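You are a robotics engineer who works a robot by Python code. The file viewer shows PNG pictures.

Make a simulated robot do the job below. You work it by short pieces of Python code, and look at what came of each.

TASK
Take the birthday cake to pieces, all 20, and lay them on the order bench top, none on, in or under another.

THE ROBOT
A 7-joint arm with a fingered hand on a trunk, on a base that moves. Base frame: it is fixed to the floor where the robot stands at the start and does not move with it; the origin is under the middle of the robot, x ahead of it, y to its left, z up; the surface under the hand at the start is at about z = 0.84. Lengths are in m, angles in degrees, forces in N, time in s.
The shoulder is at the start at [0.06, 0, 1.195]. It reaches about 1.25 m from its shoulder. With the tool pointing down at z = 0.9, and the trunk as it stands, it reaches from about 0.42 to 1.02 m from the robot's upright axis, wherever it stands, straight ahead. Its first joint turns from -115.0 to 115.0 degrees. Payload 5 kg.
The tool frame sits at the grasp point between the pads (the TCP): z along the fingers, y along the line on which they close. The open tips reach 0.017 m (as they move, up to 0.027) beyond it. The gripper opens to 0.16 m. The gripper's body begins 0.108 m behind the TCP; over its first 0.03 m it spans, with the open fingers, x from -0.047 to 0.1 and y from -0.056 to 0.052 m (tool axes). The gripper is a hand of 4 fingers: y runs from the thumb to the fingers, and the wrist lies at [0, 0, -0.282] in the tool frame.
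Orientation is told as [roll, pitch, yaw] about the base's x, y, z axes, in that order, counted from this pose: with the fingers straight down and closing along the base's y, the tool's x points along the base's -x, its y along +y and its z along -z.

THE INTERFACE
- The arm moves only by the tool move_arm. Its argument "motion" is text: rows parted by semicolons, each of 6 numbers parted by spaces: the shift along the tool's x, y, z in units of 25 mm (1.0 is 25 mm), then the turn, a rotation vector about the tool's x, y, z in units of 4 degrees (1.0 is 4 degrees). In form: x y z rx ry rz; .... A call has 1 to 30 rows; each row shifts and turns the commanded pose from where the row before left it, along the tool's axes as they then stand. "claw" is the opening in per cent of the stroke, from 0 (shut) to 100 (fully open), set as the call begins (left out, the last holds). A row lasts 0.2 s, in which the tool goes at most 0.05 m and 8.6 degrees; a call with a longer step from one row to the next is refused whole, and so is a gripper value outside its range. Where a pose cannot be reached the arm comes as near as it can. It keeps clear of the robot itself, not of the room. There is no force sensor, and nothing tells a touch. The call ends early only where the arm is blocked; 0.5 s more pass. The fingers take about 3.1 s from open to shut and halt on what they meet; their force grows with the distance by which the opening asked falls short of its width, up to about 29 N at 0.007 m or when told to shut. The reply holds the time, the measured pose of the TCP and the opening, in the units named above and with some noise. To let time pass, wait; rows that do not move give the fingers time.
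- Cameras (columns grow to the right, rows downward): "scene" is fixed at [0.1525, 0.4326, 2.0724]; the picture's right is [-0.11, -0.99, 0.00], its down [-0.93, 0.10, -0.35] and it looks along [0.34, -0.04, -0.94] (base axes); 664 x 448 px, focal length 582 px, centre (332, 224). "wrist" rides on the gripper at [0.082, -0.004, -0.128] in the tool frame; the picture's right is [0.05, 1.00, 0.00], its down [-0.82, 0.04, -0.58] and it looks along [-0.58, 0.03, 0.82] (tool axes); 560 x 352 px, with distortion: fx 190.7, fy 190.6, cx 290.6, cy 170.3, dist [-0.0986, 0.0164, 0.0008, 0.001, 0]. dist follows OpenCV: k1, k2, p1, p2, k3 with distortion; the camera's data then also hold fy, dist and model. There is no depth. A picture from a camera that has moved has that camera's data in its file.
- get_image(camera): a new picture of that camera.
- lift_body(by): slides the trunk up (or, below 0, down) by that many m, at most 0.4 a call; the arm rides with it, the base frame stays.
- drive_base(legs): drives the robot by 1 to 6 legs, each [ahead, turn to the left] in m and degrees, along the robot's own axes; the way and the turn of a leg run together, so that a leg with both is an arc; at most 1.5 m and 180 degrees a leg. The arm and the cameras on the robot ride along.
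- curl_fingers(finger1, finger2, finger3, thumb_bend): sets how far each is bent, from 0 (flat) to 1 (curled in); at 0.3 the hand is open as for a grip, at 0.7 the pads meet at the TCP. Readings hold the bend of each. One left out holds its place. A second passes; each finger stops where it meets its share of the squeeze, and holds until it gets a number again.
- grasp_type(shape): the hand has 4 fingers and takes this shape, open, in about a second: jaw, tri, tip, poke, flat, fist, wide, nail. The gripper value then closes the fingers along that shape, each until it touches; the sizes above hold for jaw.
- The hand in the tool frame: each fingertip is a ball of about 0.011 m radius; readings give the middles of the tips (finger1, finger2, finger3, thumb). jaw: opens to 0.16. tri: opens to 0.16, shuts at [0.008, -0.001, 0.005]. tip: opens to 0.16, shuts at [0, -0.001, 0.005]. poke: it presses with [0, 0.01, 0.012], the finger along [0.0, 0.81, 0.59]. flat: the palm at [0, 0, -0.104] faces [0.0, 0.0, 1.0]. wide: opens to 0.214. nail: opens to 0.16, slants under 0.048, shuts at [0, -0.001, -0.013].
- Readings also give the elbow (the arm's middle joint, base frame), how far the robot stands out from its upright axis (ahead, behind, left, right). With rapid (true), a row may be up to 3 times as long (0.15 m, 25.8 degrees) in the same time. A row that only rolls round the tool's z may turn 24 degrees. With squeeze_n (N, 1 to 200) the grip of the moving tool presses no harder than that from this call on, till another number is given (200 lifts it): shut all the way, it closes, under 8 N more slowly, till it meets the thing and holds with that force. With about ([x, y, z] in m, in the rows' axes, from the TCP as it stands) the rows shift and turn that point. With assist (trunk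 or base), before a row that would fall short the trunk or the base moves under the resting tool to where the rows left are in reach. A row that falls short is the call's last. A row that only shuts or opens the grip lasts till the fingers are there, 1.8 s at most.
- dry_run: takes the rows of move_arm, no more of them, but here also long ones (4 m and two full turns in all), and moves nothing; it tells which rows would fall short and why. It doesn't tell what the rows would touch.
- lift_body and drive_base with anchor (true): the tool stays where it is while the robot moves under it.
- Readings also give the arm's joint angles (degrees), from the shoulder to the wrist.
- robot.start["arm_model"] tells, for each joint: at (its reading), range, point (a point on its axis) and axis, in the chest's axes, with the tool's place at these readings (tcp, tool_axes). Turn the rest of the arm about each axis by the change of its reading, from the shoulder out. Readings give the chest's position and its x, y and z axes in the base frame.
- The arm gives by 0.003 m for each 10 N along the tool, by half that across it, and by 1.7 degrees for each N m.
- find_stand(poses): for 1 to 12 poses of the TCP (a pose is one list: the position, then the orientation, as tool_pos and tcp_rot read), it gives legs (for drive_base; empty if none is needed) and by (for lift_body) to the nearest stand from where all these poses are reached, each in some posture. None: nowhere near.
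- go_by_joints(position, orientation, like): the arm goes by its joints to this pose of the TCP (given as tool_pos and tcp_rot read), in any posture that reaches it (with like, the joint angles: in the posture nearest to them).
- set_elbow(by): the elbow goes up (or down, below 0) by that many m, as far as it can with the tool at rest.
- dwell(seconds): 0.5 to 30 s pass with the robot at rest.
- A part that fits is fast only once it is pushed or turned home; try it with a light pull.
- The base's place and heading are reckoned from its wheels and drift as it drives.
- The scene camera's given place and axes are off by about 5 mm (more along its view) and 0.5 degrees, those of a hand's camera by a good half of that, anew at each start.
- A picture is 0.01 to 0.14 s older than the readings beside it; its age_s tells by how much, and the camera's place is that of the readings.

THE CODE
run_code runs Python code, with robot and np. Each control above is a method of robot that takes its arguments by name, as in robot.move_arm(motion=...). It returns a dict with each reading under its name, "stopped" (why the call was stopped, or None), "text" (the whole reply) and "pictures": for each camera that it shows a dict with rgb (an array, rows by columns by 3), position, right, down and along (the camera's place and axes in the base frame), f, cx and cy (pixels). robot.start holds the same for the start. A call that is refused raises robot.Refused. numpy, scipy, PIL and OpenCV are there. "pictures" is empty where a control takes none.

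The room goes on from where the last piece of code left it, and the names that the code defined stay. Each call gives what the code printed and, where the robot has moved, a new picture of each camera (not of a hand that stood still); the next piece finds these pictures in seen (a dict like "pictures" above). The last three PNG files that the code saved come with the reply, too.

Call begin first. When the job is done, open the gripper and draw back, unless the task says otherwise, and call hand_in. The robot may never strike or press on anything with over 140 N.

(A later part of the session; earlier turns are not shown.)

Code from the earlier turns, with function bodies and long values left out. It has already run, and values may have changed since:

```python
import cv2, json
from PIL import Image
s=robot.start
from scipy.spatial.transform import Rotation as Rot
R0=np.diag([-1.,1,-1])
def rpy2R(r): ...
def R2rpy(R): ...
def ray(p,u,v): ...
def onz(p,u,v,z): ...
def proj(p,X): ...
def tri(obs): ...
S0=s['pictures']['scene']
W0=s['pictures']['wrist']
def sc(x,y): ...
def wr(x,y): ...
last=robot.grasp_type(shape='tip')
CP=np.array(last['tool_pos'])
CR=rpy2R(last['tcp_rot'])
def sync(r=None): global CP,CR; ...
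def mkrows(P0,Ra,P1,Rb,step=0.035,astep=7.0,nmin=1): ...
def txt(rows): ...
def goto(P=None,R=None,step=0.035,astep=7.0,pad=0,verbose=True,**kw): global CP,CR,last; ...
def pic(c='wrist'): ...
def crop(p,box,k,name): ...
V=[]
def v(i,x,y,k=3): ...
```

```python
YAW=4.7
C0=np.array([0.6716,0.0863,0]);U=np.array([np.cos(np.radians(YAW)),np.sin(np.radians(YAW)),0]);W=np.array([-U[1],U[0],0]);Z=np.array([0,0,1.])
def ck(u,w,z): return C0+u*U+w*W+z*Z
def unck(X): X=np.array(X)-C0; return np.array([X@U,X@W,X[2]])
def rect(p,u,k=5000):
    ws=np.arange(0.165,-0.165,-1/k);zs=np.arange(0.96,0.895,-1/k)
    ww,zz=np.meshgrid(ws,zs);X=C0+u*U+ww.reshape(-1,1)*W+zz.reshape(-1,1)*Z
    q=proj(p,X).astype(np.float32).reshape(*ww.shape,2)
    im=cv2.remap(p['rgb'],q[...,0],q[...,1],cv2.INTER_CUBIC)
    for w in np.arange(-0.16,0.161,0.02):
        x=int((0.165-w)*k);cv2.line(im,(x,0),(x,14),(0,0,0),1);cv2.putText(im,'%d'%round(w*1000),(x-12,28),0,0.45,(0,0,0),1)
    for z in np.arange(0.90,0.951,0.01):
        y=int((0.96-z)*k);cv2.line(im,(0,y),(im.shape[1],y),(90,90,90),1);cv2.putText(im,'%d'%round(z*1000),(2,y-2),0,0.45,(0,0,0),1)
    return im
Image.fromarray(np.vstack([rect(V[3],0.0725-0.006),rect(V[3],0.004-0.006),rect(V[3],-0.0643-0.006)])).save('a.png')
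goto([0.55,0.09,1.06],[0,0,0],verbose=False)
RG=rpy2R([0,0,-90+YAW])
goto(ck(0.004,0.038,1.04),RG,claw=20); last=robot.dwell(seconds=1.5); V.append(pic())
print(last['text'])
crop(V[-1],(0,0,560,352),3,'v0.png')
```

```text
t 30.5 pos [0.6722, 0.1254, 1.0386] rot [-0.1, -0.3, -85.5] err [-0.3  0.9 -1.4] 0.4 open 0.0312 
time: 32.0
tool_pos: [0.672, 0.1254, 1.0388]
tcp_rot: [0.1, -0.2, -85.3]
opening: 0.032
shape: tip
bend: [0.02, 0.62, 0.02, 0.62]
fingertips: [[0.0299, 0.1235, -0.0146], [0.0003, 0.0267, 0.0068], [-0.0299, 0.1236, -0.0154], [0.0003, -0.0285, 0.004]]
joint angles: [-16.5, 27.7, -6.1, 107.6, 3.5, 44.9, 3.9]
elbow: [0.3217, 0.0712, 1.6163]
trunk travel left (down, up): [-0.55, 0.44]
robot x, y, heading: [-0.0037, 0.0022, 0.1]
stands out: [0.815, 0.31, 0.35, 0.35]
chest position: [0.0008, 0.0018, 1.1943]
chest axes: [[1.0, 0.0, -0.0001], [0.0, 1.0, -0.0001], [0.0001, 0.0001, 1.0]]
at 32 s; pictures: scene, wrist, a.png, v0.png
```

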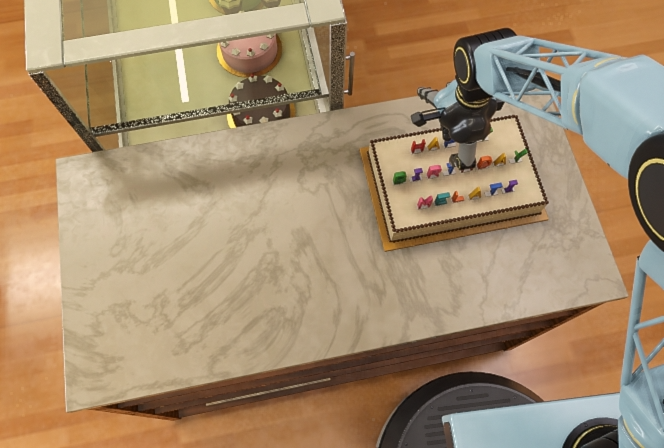

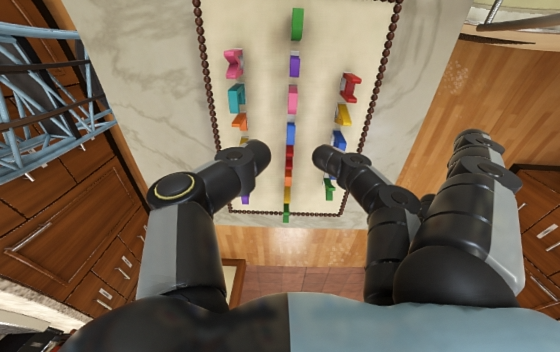

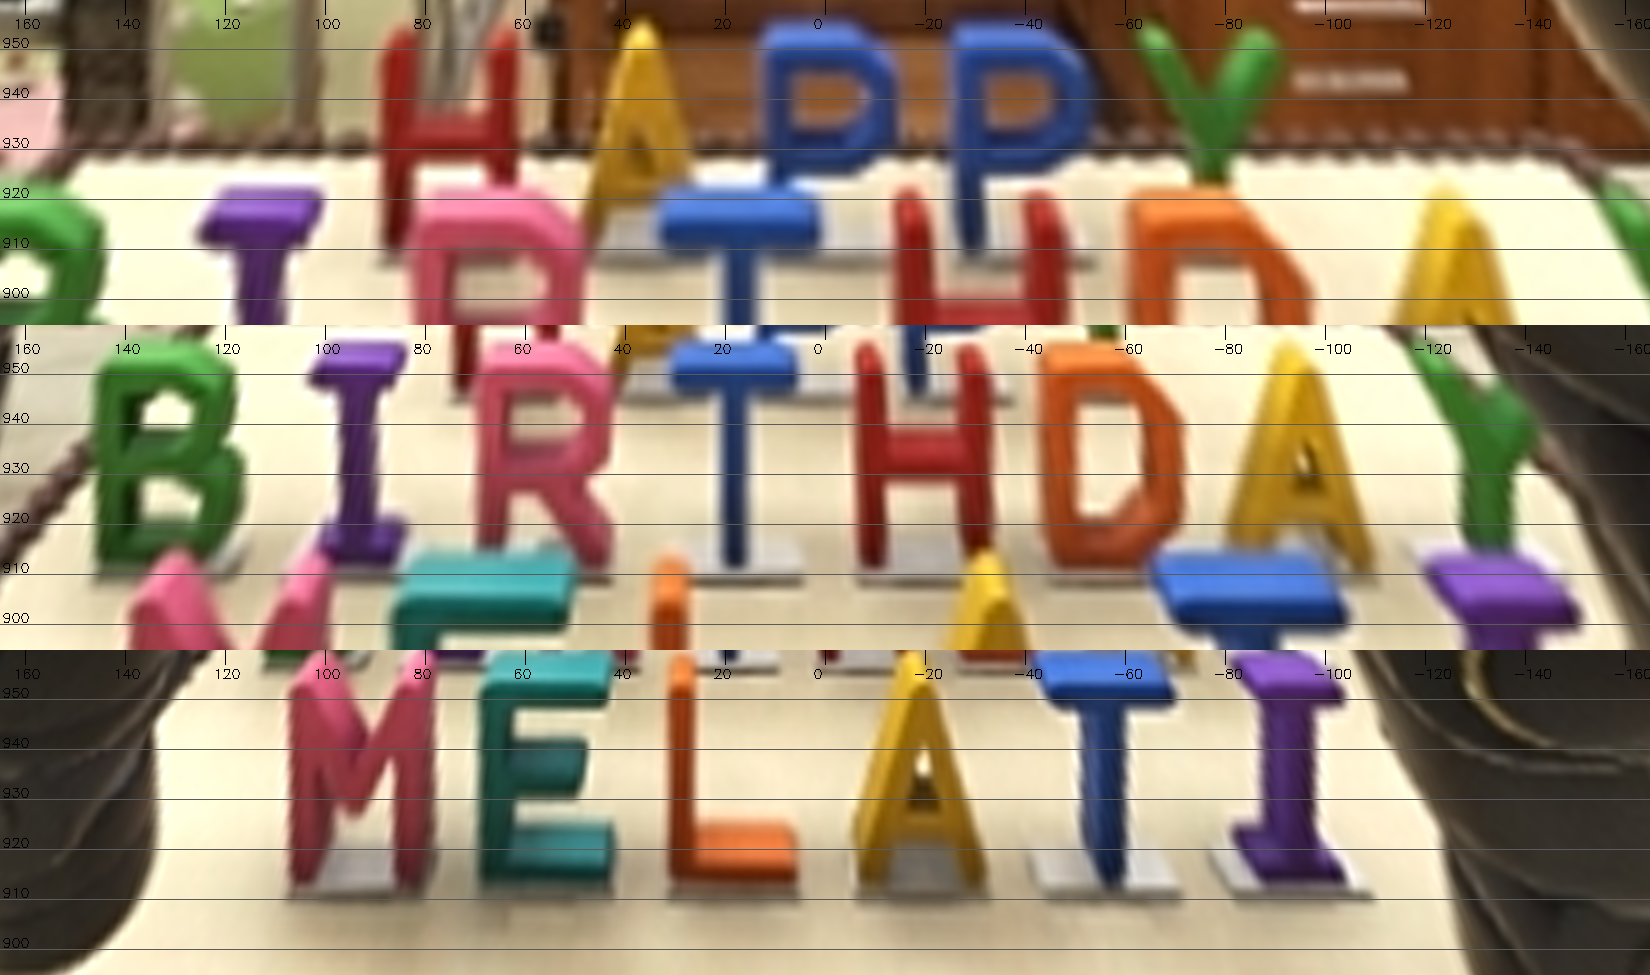

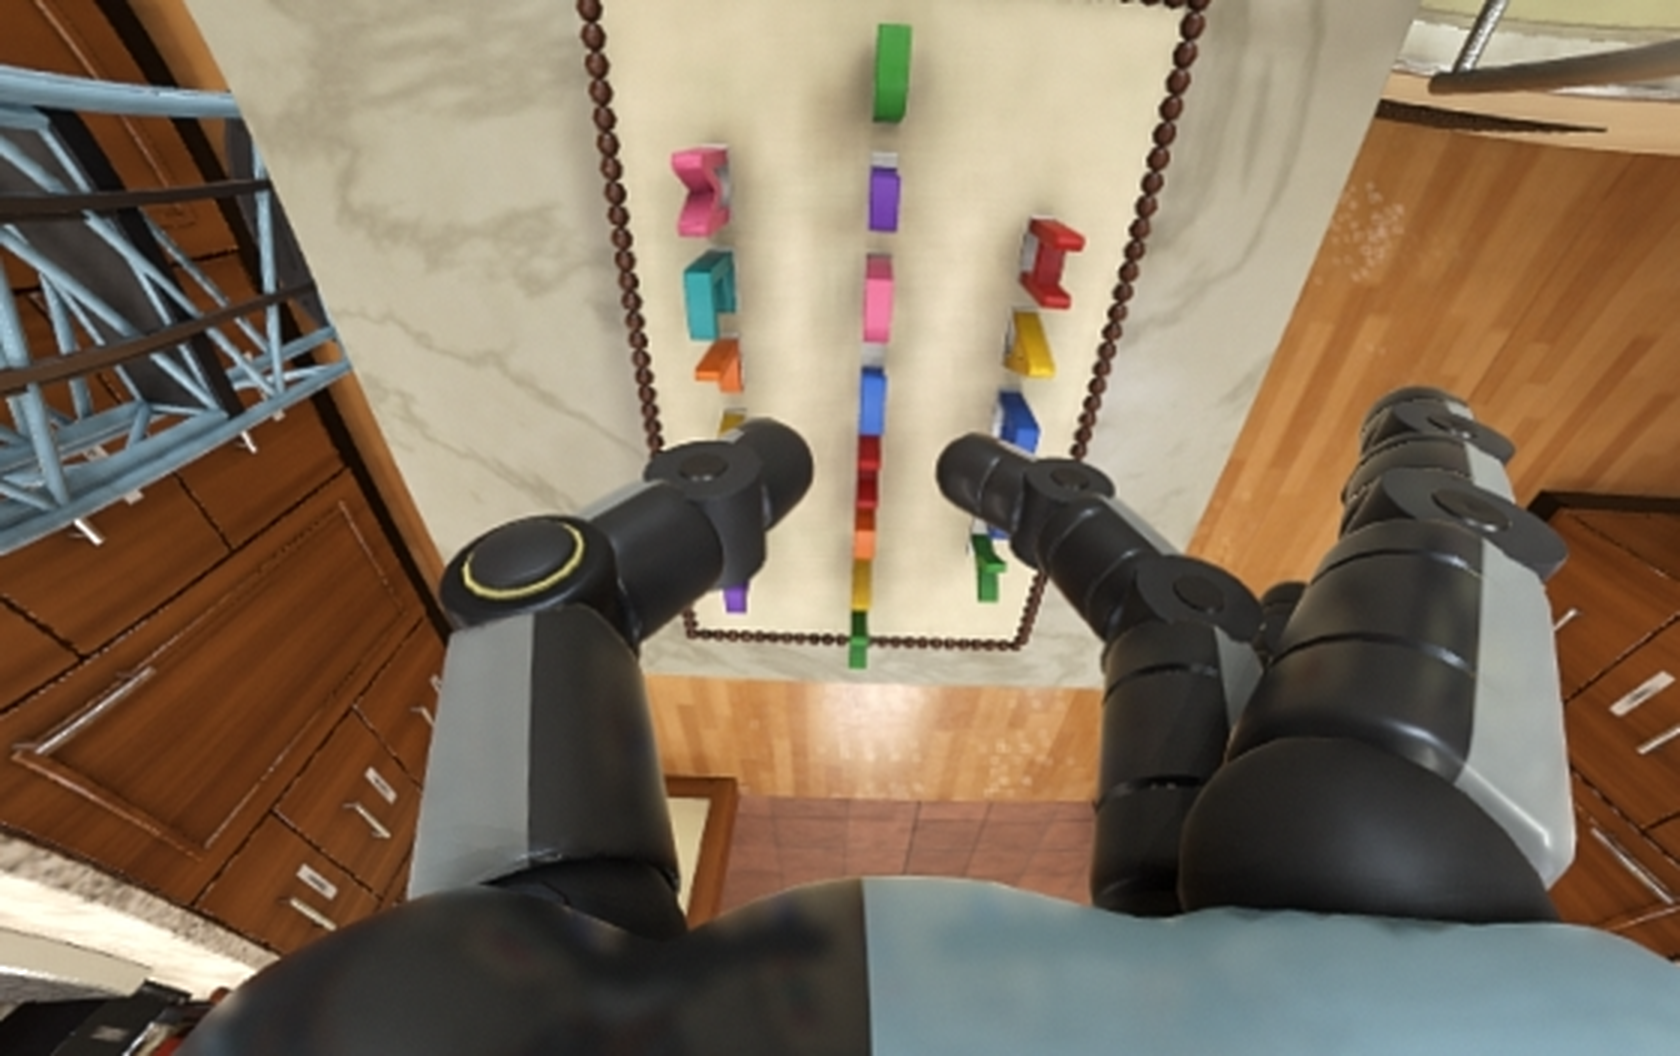

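```python
def toolrect(p,r,k=5000,x=0.0,yr=(-0.11,0.15),zr=(-0.09,0.08)):
    R=rpy2R(r['tcp_rot']);P=np.array(r['tool_pos'])
    ys=np.arange(yr[0],yr[1],1/k);zs=np.arange(zr[0],zr[1],1/k)
    yy,zz=np.meshgrid(ys,zs);X=P+np.c_[np.full(yy.size,x),yy.ravel(),zz.ravel()]@R.T
    q=proj(p,X).astype(np.float32).reshape(*yy.shape,2)
    im=cv2.remap(p['rgb'],q[...,0],q[...,1],cv2.INTER_CUBIC)
    im=(255*(im/255.)**0.7).astype(np.uint8)
    for y in np.arange(np.ceil(yr[0]*50)/50,yr[1],0.02):
        a=int((y-yr[0])*k);cv2.line(im,(a,0),(a,im.shape[0]),(0,160,255),1);cv2.putText(im,'%d'%round(y*1000),(a+2,14),0,0.45,(255,0,0),1)
    for z in np.arange(np.ceil(zr[0]*50)/50,zr[1],0.02):
        a=int((z-zr[0])*k);cv2.line(im,(0,a),(im.shape[1],a),(0,160,255),1);cv2.putText(im,'%d'%round(z*1000),(2,a-2),0,0.45,(255,0,0),1)
    for t in (r['fingertips'][1],r['fingertips'][3]):
        cv2.circle(im,(int((t[1]-yr[0])*k),int((t[2]-zr[0])*k)),int(0.011*k),(0,255,0),1)
    return im
Image.fromarray(toolrect(V[4],last)).save('a.png')
def toprect(p,z,k=4000,ur=(-0.12,0.12),wr_=(-0.18,0.18),grid=True):
    ws=np.arange(wr_[1],wr_[0],-1/k);us=np.arange(ur[1],ur[0],-1/k)
    ww,uu=np.meshgrid(ws,us);X=C0+uu.reshape(-1,1)*U+ww.reshape(-1,1)*W+z*Z
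    q=proj(p,X).astype(np.float32).reshape(*ww.shape,2)
    im=cv2.remap(p['rgb'],q[...,0],q[...,1],cv2.INTER_CUBIC)
    for w in np.arange(np.ceil(wr_[0]*50)/50,wr_[1],0.02):
        a=int((wr_[1]-w)*k);cv2.line(im,(a,0),(a,im.shape[0]),(90,90,90),1);cv2.putText(im,'%d'%round(w*1000),(a+2,14),0,0.45,(255,0,0),1)
    for u in np.arange(np.ceil(ur[0]*50)/50,ur[1],0.02):
        a=int((ur[1]-u)*k);cv2.line(im,(0,a),(im.shape[1],a),(90,90,90),1);cv2.putText(im,'%d'%round(u*1000),(2,a-2),0,0.45,(255,0,0),1)
    return im
Image.fromarray(toprect(V[4],0.949)).save('b.png')
Image.fromarray(toprect(V[2],0.949)).save('c.png')
for n,o in [('T1 top',[v(0,887,506),v(1,884,657),v(2,912,346),v(4,871,410)]),('E top',[v(0,953,408),v(1,959,567),v(2,1030,149),v(4,702,308)]),('I1 top',[v(0,1008,503),v(1,1019,653),v(2,1107,342),v(4,884,203)]),('A0 top',[v(0,916,587),v(1,917,724),v(2,954,489),v(4,1040,370)])]:
    X,e=tri(o);print(n,unck(X).round(4),e)
```

```text
T1 top [0.0046 0.0181 0.9471] [0.0018, 0.0006, 0.001, 0.0015]
E top [-0.0629  0.0573  0.947 ] [0.0016, 0.0011, 0.0016, 0.0015]
I1 top [0.0052 0.0964 0.9456] [0.0018, 0.0011, 0.0012, 0.0009]
A0 top [0.0734 0.0383 0.9462] [0.0008, 0.0002, 0.0008, 0.0001]
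at 32 s; pictures: a.png, b.png, c.png
```

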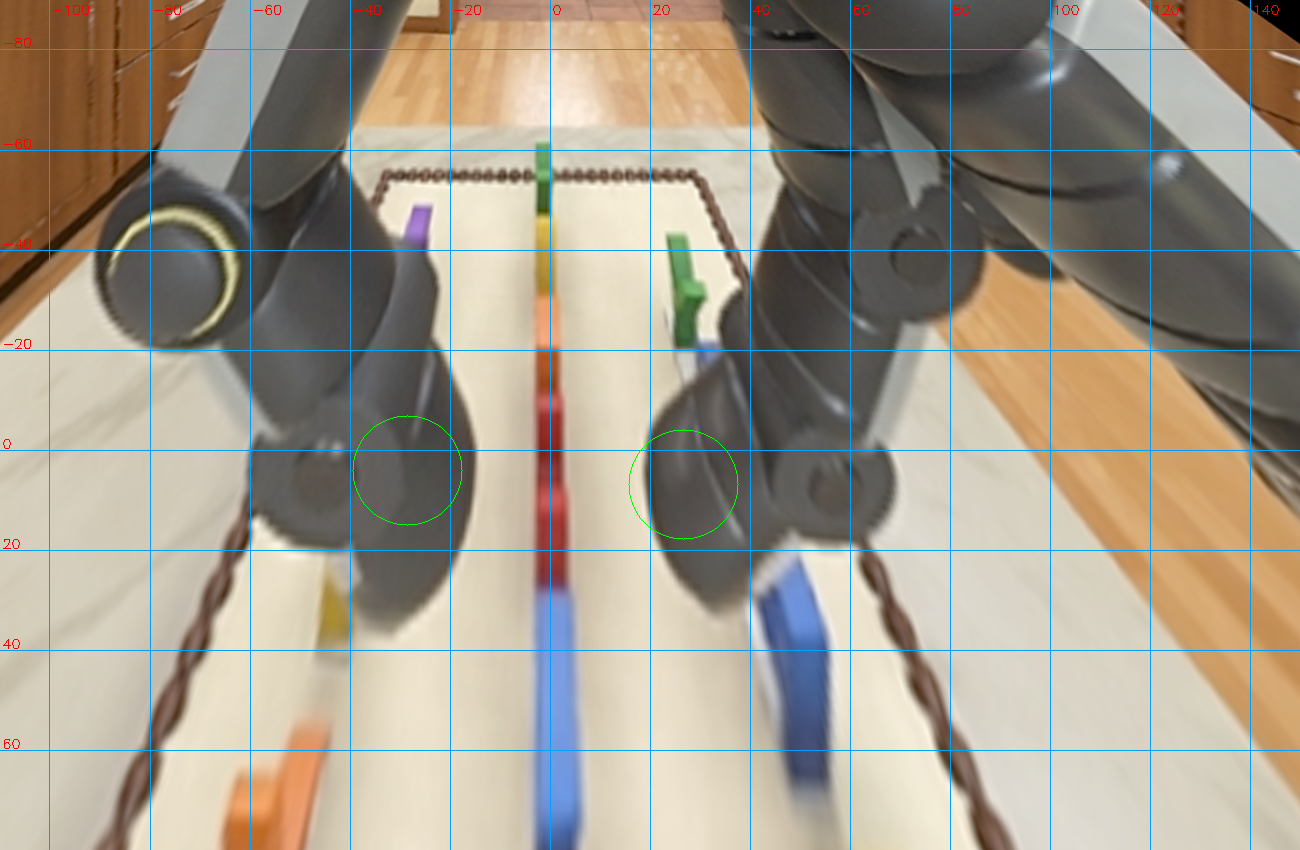

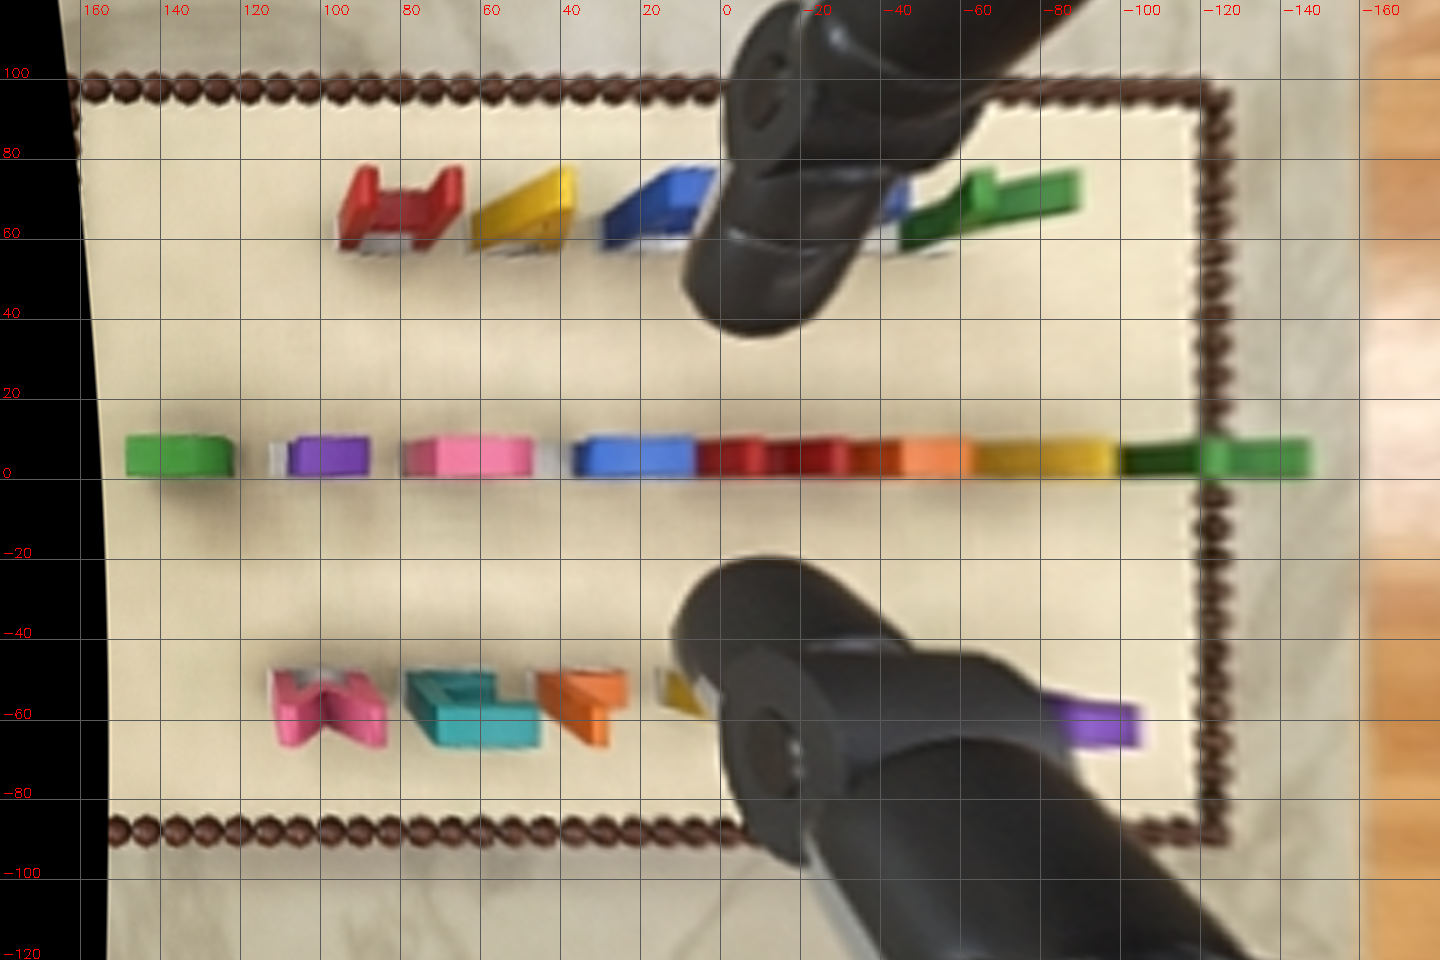

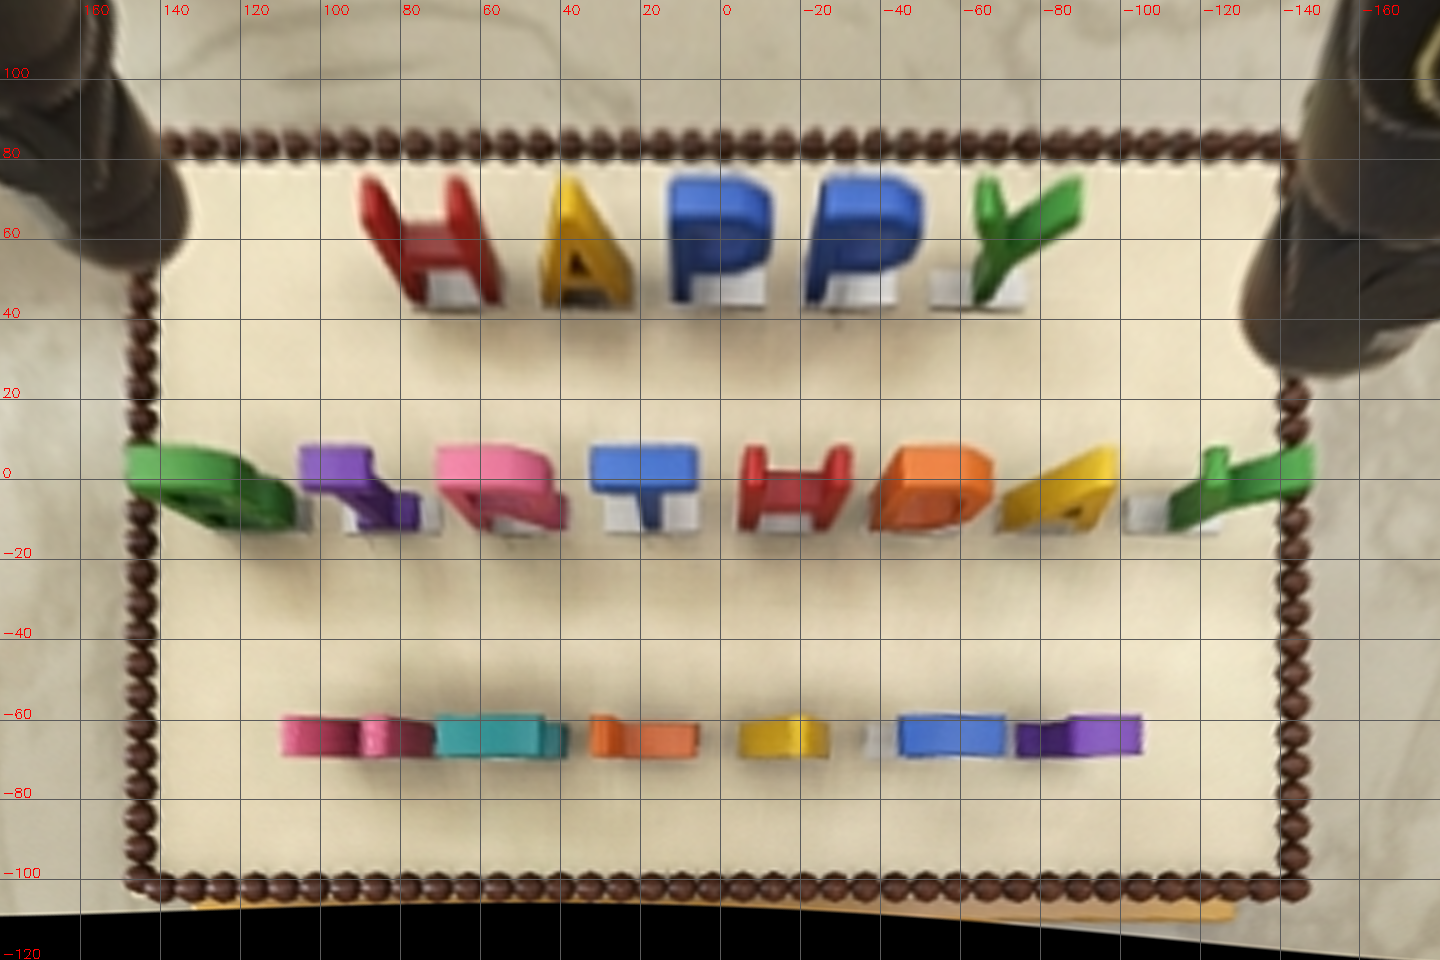

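```python
CAL=[]
def snap():
    global last
    last=robot.dwell(seconds=0.8); r=robot.get_image(camera='wrist'); p=r['pictures']['wrist']; p['r']={k:v for k,v in r.items() if k not in('pictures','text')}; return p
def tiltR(th,yaw=-90+YAW):  # lean the hand toward the thumb's side by th
    return rpy2R([0,0,yaw])@Rot.from_euler('x',-th,degrees=True).as_matrix()
print(tiltR(30)[:,2])
goto([0.58,0.30,1.05],RG,verbose=False)
for P,R in [([0.56,0.46,0.98],RG),([0.56,0.46,0.90],RG),([0.58,0.46,0.93],rpy2R([0,0,-45])),([0.62,0.50,0.93],rpy2R([0,0,0])),([0.58,0.50,0.93],rpy2R([0,-20,0])),([0.52,0.46,0.93],rpy2R([0,0,-135])),([0.52,0.50,0.93],rpy2R([0,0,-170])),([0.56,0.46,0.95],tiltR(30))]:
    goto(P,R); CAL.append(snap())
print(CAL[-1]['r'])
```

```text
[ 0.49831869  0.04096925 -0.8660254 ]
t 35.2 pos [0.5561, 0.4583, 0.9777] rot [-0.1, -0.2, -85.3] err [-3.9 -1.7 -2.3] 0.2 open 0.032 
t 37.0 pos [0.5599, 0.4607, 0.8974] rot [-0.1, -0.1, -85.3] err [-0.1  0.7 -2.6] 0.1 open 0.032 
t 39.4 pos [0.5787, 0.4616, 0.9291] rot [0.2, -0.2, -45.1] err [-1.3  1.6 -0.9] 0.3 open 0.032 
t 42.1 pos [0.6184, 0.4992, 0.9283] rot [0.0, 0.1, 0.0] err [-1.6 -0.8 -1.7] 0.1 open 0.032 
t 44.0 pos [0.5807, 0.501, 0.9301] rot [0.1, -20.1, 0.2] err [0.7 1.  0.1] 0.3 open 0.032 
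t 49.3 pos [0.5199, 0.4603, 0.9303] rot [-0.1, 0.1, -135.2] err [-0.1  0.3  0.3] 0.2 open 0.032 
t 51.8 pos [0.5198, 0.4989, 0.9303] rot [0.0, -0.1, -170.0] err [-0.2 -1.1  0.3] 0.1 open 0.032 
t 55.5 pos [0.5597, 0.4601, 0.9494] rot [29.9, -0.1, -85.2] err [-0.3  0.1 -0.6] 0.2 open 0.032 
{'stopped': None, 'taken': ''}
at 56 s; pictures: scene, wrist
```

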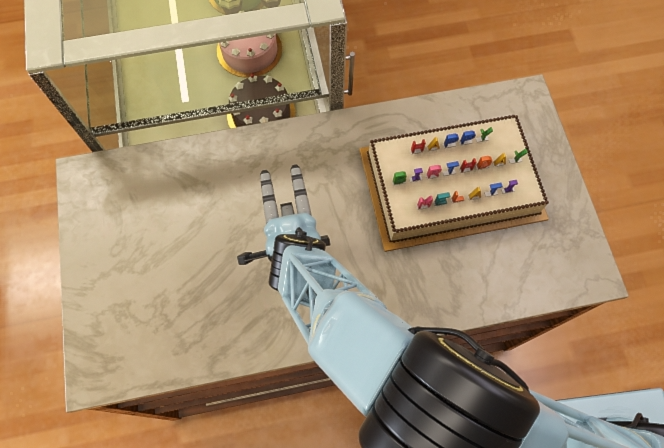

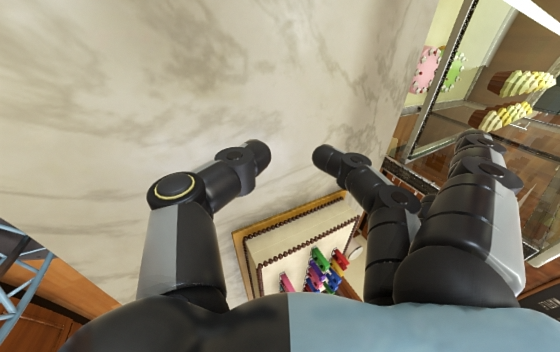

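```python
from scipy.optimize import least_squares
from scipy import ndimage as ndi
def handmask(p):
    g=p['rgb'].astype(float).mean(2)
    m=np.zeros(g.shape,np.uint8)
    cv2.fillPoly(m,[np.array([(120,352),(135,175),(205,140),(262,128),(280,150),(262,200),(225,225),(240,285),(355,285),(360,225),(305,170),(312,135),(365,140),(430,185),(450,120),(500,125),(535,260),(560,352)])],1)
    return m==0
K_=1500
gx=np.arange(0.36,0.84,1/K_);gy=np.arange(0.30,0.80,1/K_)
GX,GY=np.meshgrid(gx,gy,indexing='ij')
def planeimg(p,z=0.84):
    X=np.c_[GX.ravel(),GY.ravel(),np.full(GX.size,z)]
    d=(X-p['position']);dep=d@p['along'];dist=np.linalg.norm(d,axis=1)
    q=proj(p,X).astype(np.float32).reshape(*GX.shape,2)
    g=p['rgb'].astype(np.float32).mean(2)
    im=cv2.remap(g,q[...,0],q[...,1],cv2.INTER_CUBIC)
    m=cv2.remap(handmask(p).astype(np.uint8),q[...,0],q[...,1],cv2.INTER_NEAREST)>0
    m&=((dep/dist>0.55)&(dist<0.38)).reshape(GX.shape)
    im=ndi.gaussian_filter(im,1.5)-ndi.gaussian_filter(im,9)
    return im,ndi.binary_erosion(m,iterations=12)
PI=[planeimg(p) for p in CAL]
M=[];h=26;sr=16
for i in range(len(CAL)):
  for j in range(i+1,len(CAL)):
    a,ma=PI[i];b,mb=PI[j]
    for r in range(h+sr,GX.shape[0]-h-sr,26):
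      for c in range(h+sr,GX.shape[1]-h-sr,26):
        if not(ma[r-h:r+h,c-h:c+h].all() and mb[r-h-6:r+h+6,c-h-6:c+h+6].all()): continue
        t=a[r-h:r+h,c-h:c+h]
        if t.std()<1.5: continue
        s_=cv2.matchTemplate(b[r-h-sr:r+h+sr,c-h-sr:c+h+sr],t,cv2.TM_CCOEFF_NORMED)
        y,x=np.unravel_index(s_.argmax(),s_.shape)
        if s_[y,x]<0.8 or min(y,x)==0 or max(y,x)==2*sr: continue
        dy=0.5*(s_[y-1,x]-s_[y+1,x])/(s_[y-1,x]-2*s_[y,x]+s_[y+1,x]);dx=0.5*(s_[y,x-1]-s_[y,x+1])/(s_[y,x-1]-2*s_[y,x]+s_[y,x+1])
        Xa=np.array([gx[r],gy[c],0.84]);Xb=Xa+np.array([y+dy-sr,x+dx-sr,0])/K_
        M.append((i,j,Xa,Xb))
print(len(M))
def camR(p): return np.c_[p['right'],p['down'],p['along']]
I_=np.array([m[0] for m in M]);J_=np.array([m[1] for m in M])
Rs=np.array([camR(p) for p in CAL]);Os=np.array([p['position'] for p in CAL])
da=np.einsum('nji,nj->ni',Rs[I_],np.array([m[2] for m in M])-Os[I_]);db=np.einsum('nji,nj->ni',Rs[J_],np.array([m[3] for m in M])-Os[J_])
def res(x):
    dR=Rot.from_rotvec(np.radians(x[3:6])).as_matrix();z=0.84+x[6]/1000
    e=x[7:].reshape(-1,6)
    R2=np.array([Rot.from_rotvec(np.radians(e[k,3:])).as_matrix()@Rs[k]@dR for k in range(len(CAL))]);O2=Os+Rs@(x[:3]/1000)+e[:,:3]/1000
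    def hit(I,d):
        D=np.einsum('nij,nj->ni',R2[I],d);return O2[I]+D*((z-O2[I][:,2])/D[:,2])[:,None]
    r=(hit(I_,da)-hit(J_,db))[:,:2].ravel()*1000/0.7
    return np.r_[r,x[:3]/3,x[3:6]/0.3,(e[:,:3]/0.4).ravel(),(e[:,3:]/0.1).ravel()]
x0=np.zeros(7+6*len(CAL));print(np.abs(res(x0)[:2*len(M)]).mean()*.7)
so=least_squares(res,x0,loss='soft_l1');print(so.x[:7].round(2),np.abs(so.fun[:2*len(M)]).mean()*.7)
print(np.sqrt(np.diag(np.linalg.inv(so.jac.T@so.jac)))[:7].round(2));print(so.x[7:].reshape(-1,6).round(2))
```

```text
708
1.941359285360706
[-0.31 -2.02  7.3  -0.29  0.13  0.05  0.95] 0.2983427574831473
[0.35 0.94 2.04 0.06 0.15 0.18 1.92]
[[ 0.92  0.34 -1.15  0.05 -0.02  0.06]
 [ 0.31  0.1   0.84 -0.05 -0.02  0.14]
 [-0.23  0.13  0.65  0.02  0.02 -0.03]
 [-0.6   0.12 -0.3   0.13 -0.   -0.13]
 [ 1.14 -1.53  0.51 -0.13 -0.12 -0.03]
 [-0.14  0.37 -0.05  0.05 -0.01 -0.05]
 [-0.18 -0.16 -0.96  0.02 -0.02 -0.04]
 [-0.18 -0.58  0.02 -0.06 -0.03  0.04]]
at 56 s; pictures: none, as the robot has not moved
```

```python
goto([0.56,0.46,0.90],RG,verbose=False)
goto([0.56,0.46,0.868],RG,step=0.01,pad=3)
for z in np.arange(0.866,0.8515,-0.0015):
    goto([0.56,0.46,z],RG,pad=2,verbose=False)
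    t=np.array(last['fingertips']);pz=last['tool_pos'][2]
    print(round(z,4),pz,round((pz-z)*1000,1),t[1],t[3],'tipbottom',round(pz-t[1,2]-0.011,4),round(pz-t[3,2]-0.011,4))
    if (pz-z)+(0.0068-t[1,2])>0.003: break
goto([0.56,0.46,0.90],RG)
```

```text
t 59.6 pos [0.5596, 0.4597, 0.8667] rot [-0.2, 0.1, -85.5] err [-0.4 -0.3 -1.3] 0.3 open 0.032 
0.866 0.8644 -1.6 [0.0003 0.0267 0.0068] [ 0.0003 -0.0285  0.004 ] tipbottom 0.8466 0.8494
0.8645 0.8628 -1.7 [0.0003 0.0267 0.0068] [ 0.0003 -0.0285  0.004 ] tipbottom 0.845 0.8478
0.863 0.8619 -1.1 [0.0003 0.0267 0.0068] [ 0.0003 -0.0285  0.004 ] tipbottom 0.8441 0.8469
0.8615 0.8611 -0.4 [0.0003 0.0267 0.0068] [ 0.0003 -0.0285  0.004 ] tipbottom 0.8433 0.8461
0.86 0.8596 -0.4 [0.0003 0.0267 0.0068] [ 0.0003 -0.0285  0.004 ] tipbottom 0.8418 0.8446
0.8585 0.8595 1.0 [0.0005 0.0265 0.0066] [ 0.0003 -0.0285  0.004 ] tipbottom 0.8419 0.8445
0.857 0.8594 2.4 [0.0005 0.0265 0.0066] [ 0.0003 -0.0285  0.004 ] tipbottom 0.8418 0.8444
0.8555 0.8595 4.0 [0.0005 0.0265 0.0066] [ 0.0003 -0.0285  0.004 ] tipbottom 0.8419 0.8445
t 66.3 pos [0.5585, 0.4585, 0.9007] rot [0.0, 0.1, -85.6] err [-1.5 -1.5  0.7] 0.3 open 0.0301
at 66 s; pictures: scene, wrist
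```

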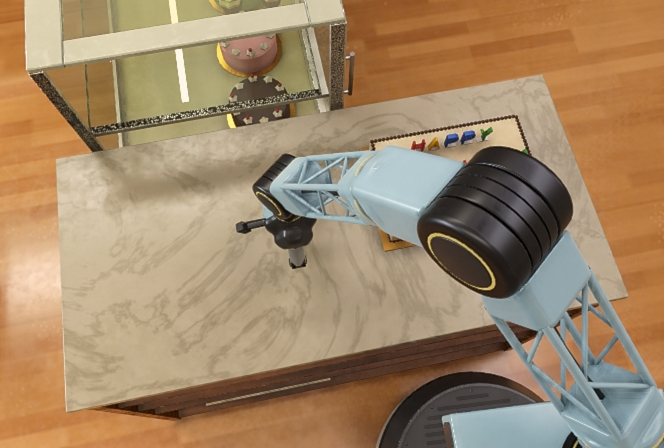

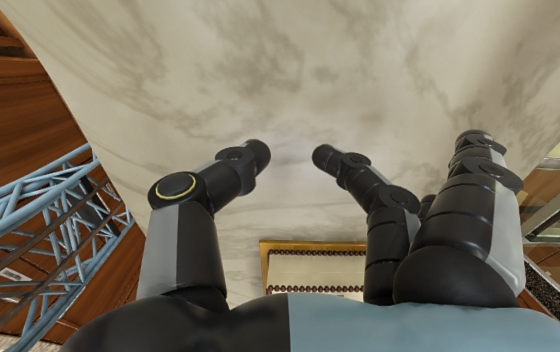

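```python
ZB=0.8415
so=least_squares(lambda x:np.r_[res(x),(x[6]-1.5)/0.5],so.x,loss='soft_l1');print(so.x[:7].round(2))
XC=so.x[:6].copy()
def fix(p):
    if p.get('fixed') or 'dist' not in p: return p
    q=dict(p);R=camR(p);R2=R@Rot.from_rotvec(np.radians(XC[3:6])).as_matrix()
    q.update(position=p['position']+R@XC[:3]/1000,right=R2[:,0],down=R2[:,1],along=R2[:,2],fixed=True);return q
V=[fix(p) for p in V]
for n,o in [('T1 top',[v(0,887,506),v(1,884,657),v(2,912,346),v(4,871,410)]),('E top',[v(0,953,408),v(1,959,567),v(2,1030,149),v(4,702,308)]),('I1 top',[v(0,1008,503),v(1,1019,653),v(2,1107,342),v(4,884,203)]),('A0 top',[v(0,916,587),v(1,917,724),v(2,954,489),v(4,1040,370)]),
   ('T1 foot nl',[v(0,907,465),v(1,905,599),v(2,939,302),(V[3],130+877/5-.4,60+638/5-.4)]),('T2 top',[v(0,753,413),v(1,731,573),v(2,686,163),(V[3],130+519/5-.4,60+642/5-.4)])]:
    X,e=tri(o);print(n,unck(X).round(4),e)
Image.fromarray(toprect(V[4],0.943)).save('b.png')
Image.fromarray(toprect(V[2],0.943)).save('c.png')
Image.fromarray(np.vstack([rect(V[3],0.0725-0.005),rect(V[3],0.005-0.005),rect(V[3],-0.0625-0.005)])).save('a.png')
```

```text
[-0.29 -2.04  7.56 -0.29  0.13  0.05  1.47]
T1 top [0.0054 0.0179 0.9453] [0.0017, 0.0009, 0.0016, 0.0023]
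E top [-0.0606  0.0563  0.9442] [0.0014, 0.0005, 0.0013, 0.0021]
I1 top [0.0059 0.0947 0.9438] [0.0013, 0.0005, 0.0013, 0.0015]
A0 top [0.0722 0.0378 0.9454] [0.0004, 0.0015, 0.0012, 0.0011]
T1 foot nl [-2.000e-04  3.260e-02  9.048e-01] [0.0016, 0.0009, 0.0014, 0.0012]
T2 top [-0.0615 -0.0564  0.947 ] [0.002, 0.0007, 0.0015, 0.0016]
at 66 s; pictures: b.png, c.png, a.png
```

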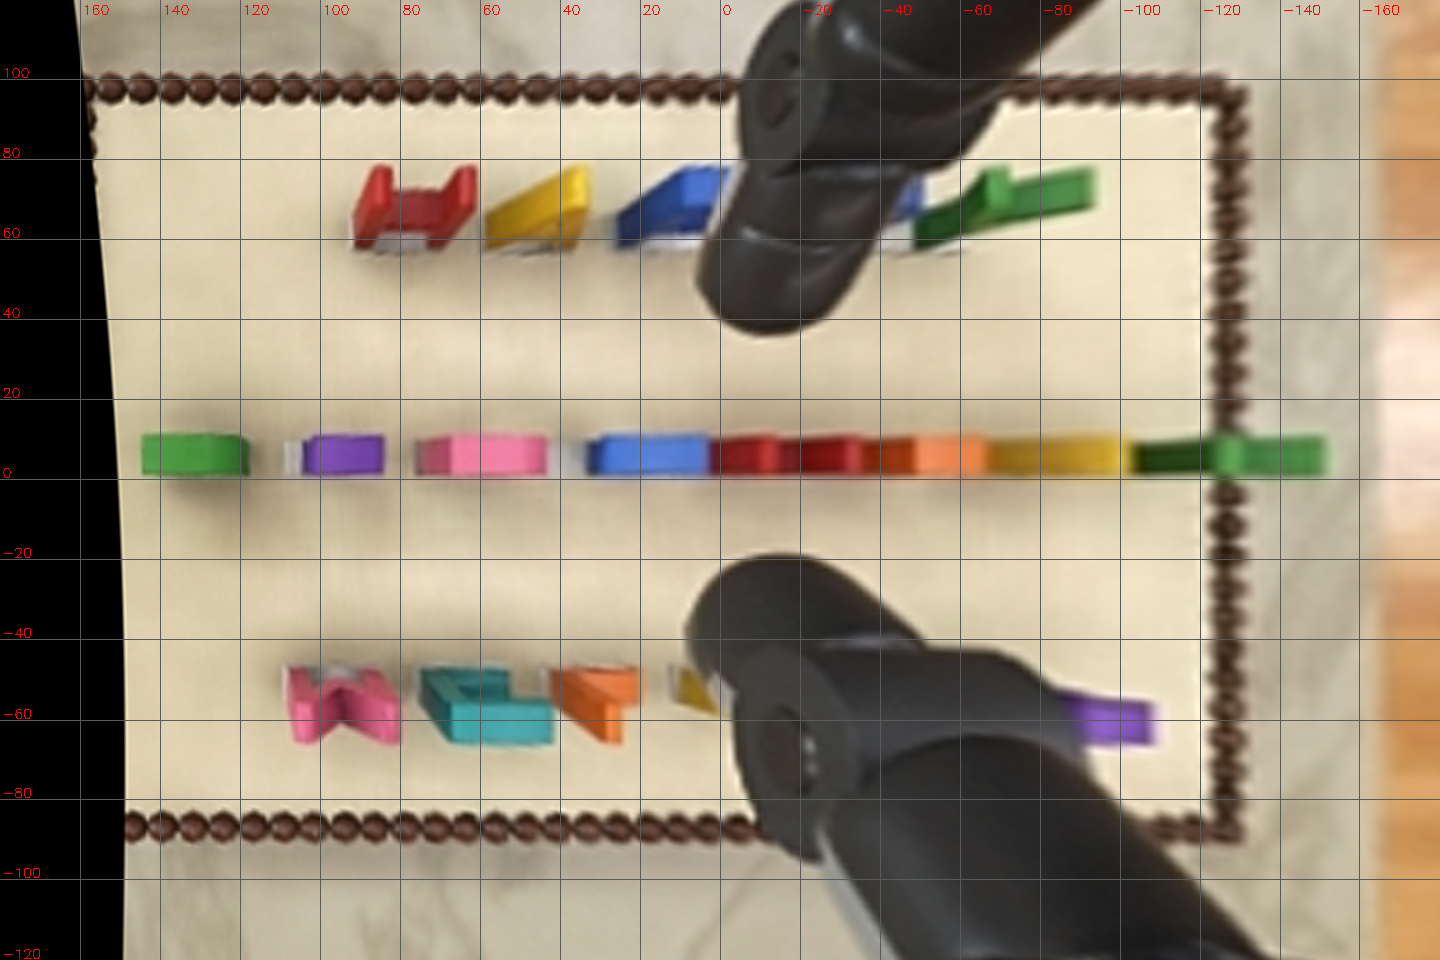

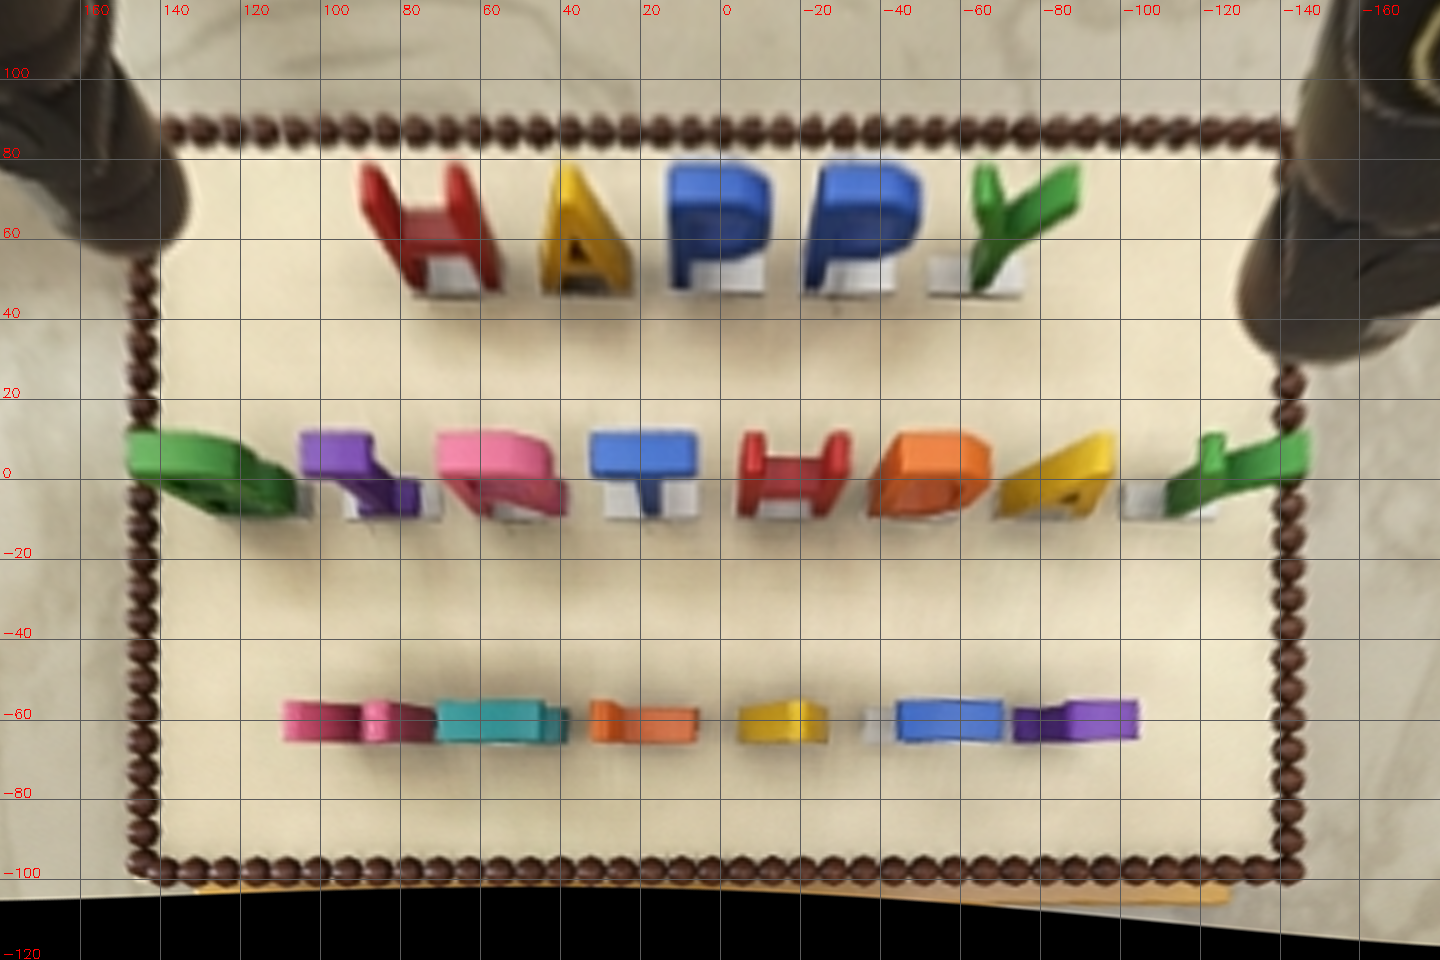

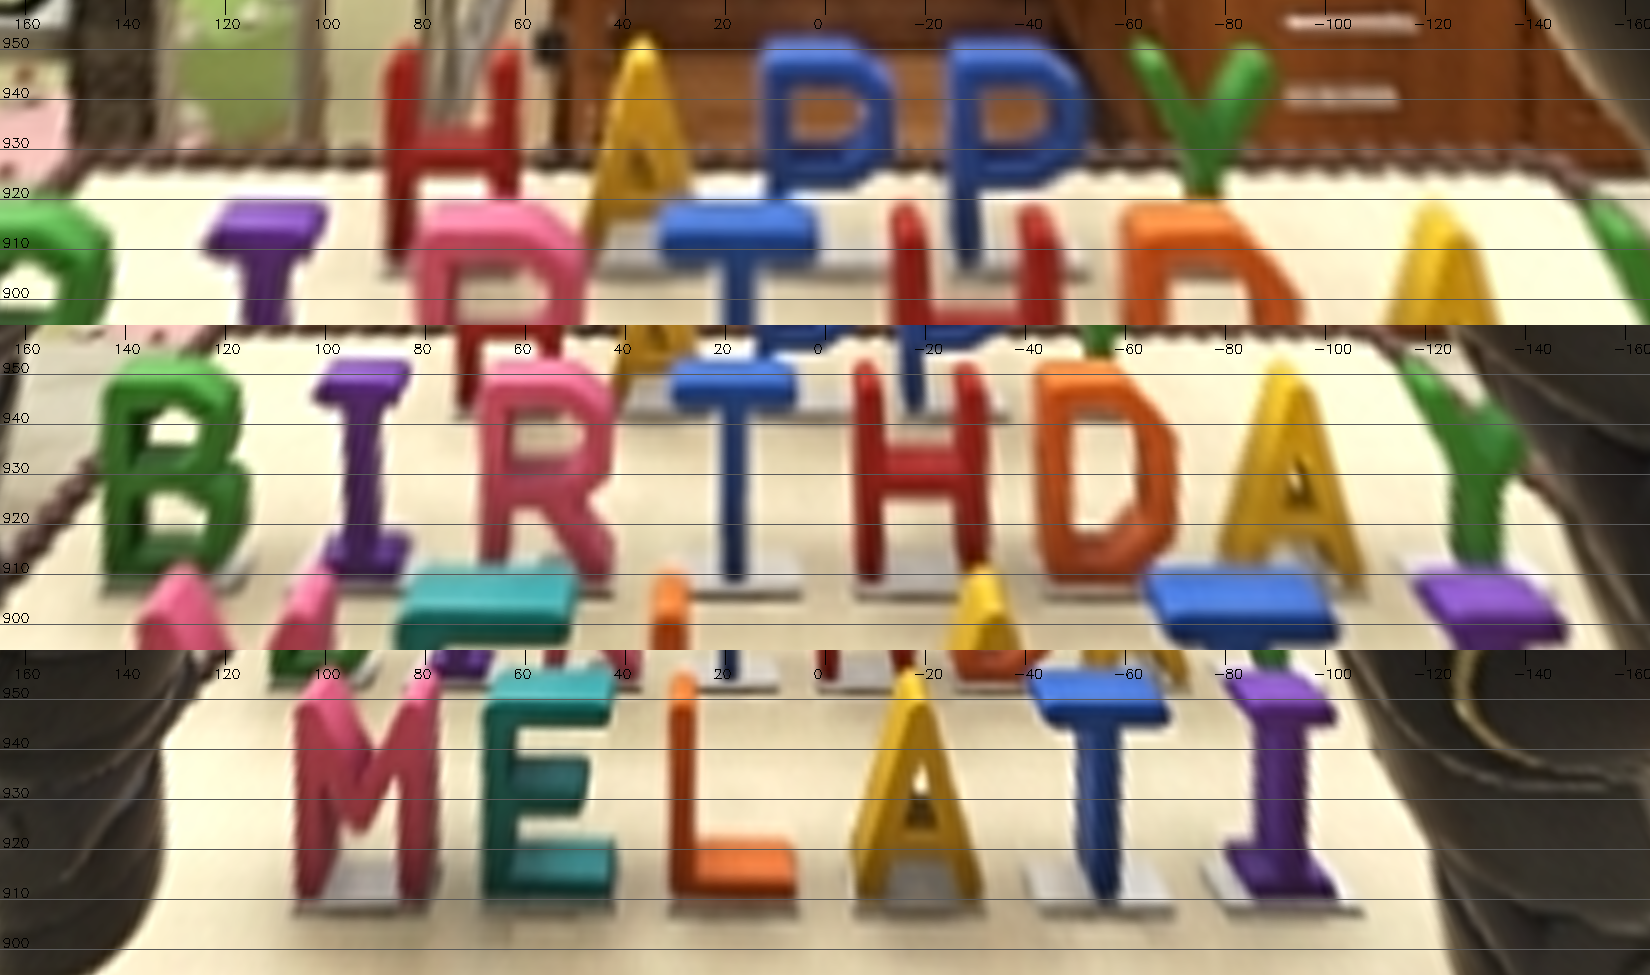

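```python
L=[]
for word,u in [('HAPPY',0.0722),('BIRTHDAY',0.0057),('MELATI',-0.0608)]:
    for i,ch in enumerate(word): L.append(dict(ch=ch,u=u,w=((len(word)-1)/2-i)*0.0375-0.0003))
# pinch point: offset along w, height of the tip centres
GP=dict(H=(0,0.928),A=(0,0.930),P=(0,0.935),Y=(0,0.929),B=(0.001,0.933),I=(0,0.934),R=(0,0.935),T=(0,0.936),D=(0.001,0.932),M=(0,0.930),E=(0.004,0.932),L=(0.0105,0.930))
def gpos(k):
    l=L[k];dw,z=GP[l['ch']];return ck(l['u']+0.001,l['w']+dw,z+0.005)
def settle(P,R,tol=0.0007,n=3,**kw):
    # correct the aim until the measured place is at P
    for i in range(n):
        e=np.array(P)-np.array(last['tool_pos'])
        if np.abs(e).max()<tol: break
        goto(CP+e*0.8,R,pad=2,verbose=False,**kw)
    print('settled',np.round((np.array(last['tool_pos'])-P)*1000,1),last['tcp_rot'])
def snapf():
    p=fix(pic());return p
goto([0.58,0.42,1.04],RG,claw=17,verbose=False)
G=gpos(0)
goto([G[0],G[1],1.04],RG,verbose=False)
goto([G[0],G[1],0.975],RG,step=0.02,pad=3)
settle([G[0],G[1],0.975],RG)
p=snapf();print(last['text'])
def mark(p,pts,box,k,name=None):
    x0,y0,x1,y1=box
    im=np.array(Image.fromarray(p['rgb'][y0:y1,x0:x1]).resize(((x1-x0)*k,(y1-y0)*k),Image.LANCZOS))
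    if len(pts):
      for q in proj(p,np.array(pts)):
        cv2.circle(im,(int((q[0]-x0+.5)*k),int((q[1]-y0+.5)*k)),3,(0,255,255),-1)
    if name: Image.fromarray(im).save(name)
    return im
def lbox(k): 
    l=L[k];return [ck(l['u']+a,l['w']+b,0.946) for a in(-.005,.005) for b in (-.013,.013)]
mark(p,lbox(0)+lbox(2),(180,60,420,240),6,'a.png');
```

```text
t 71.3 pos [0.7363, 0.1666, 0.9721] rot [-0.2, 0.0, -85.4] err [-2.1 -0.1 -2.9] 0.2 open 0.0266 
settled [-0.6 -0.3  0.1] [-0.2, 0.0, -85.4]
time: 72.0
tool_pos: [0.7378, 0.1664, 0.9751]
tcp_rot: [-0.2, 0.0, -85.4]
opening: 0.0266
shape: tip
bend: [0.01, 0.63, 0.01, 0.64]
fingertips: [[0.0299, 0.1243, -0.0147], [-0.0002, 0.0237, 0.007], [-0.0305, 0.1254, -0.0151], [0.0, -0.0258, 0.0042]]
joint angles: [-13.8, 38.7, 0.0, 96.9, 0.1, 44.5, 9.2]
elbow: [0.3955, 0.084, 1.5583]
joints allow a turn about the tool's z of: [210.0, -230.0]
trunk travel left (down, up): [-0.55, 0.44]
robot x, y, heading: [-0.0037, 0.0022, 0.1]
stands out: [0.881, 0.31, 0.35, 0.35]
chest position: [0.0015, -0.0003, 1.1941]
chest axes: [[1.0, 0.0, -0.0001], [0.0, 1.0, -0.0002], [0.0001, 0.0002, 1.0]]
at 72 s; pictures: scene, wrist, a.png
```

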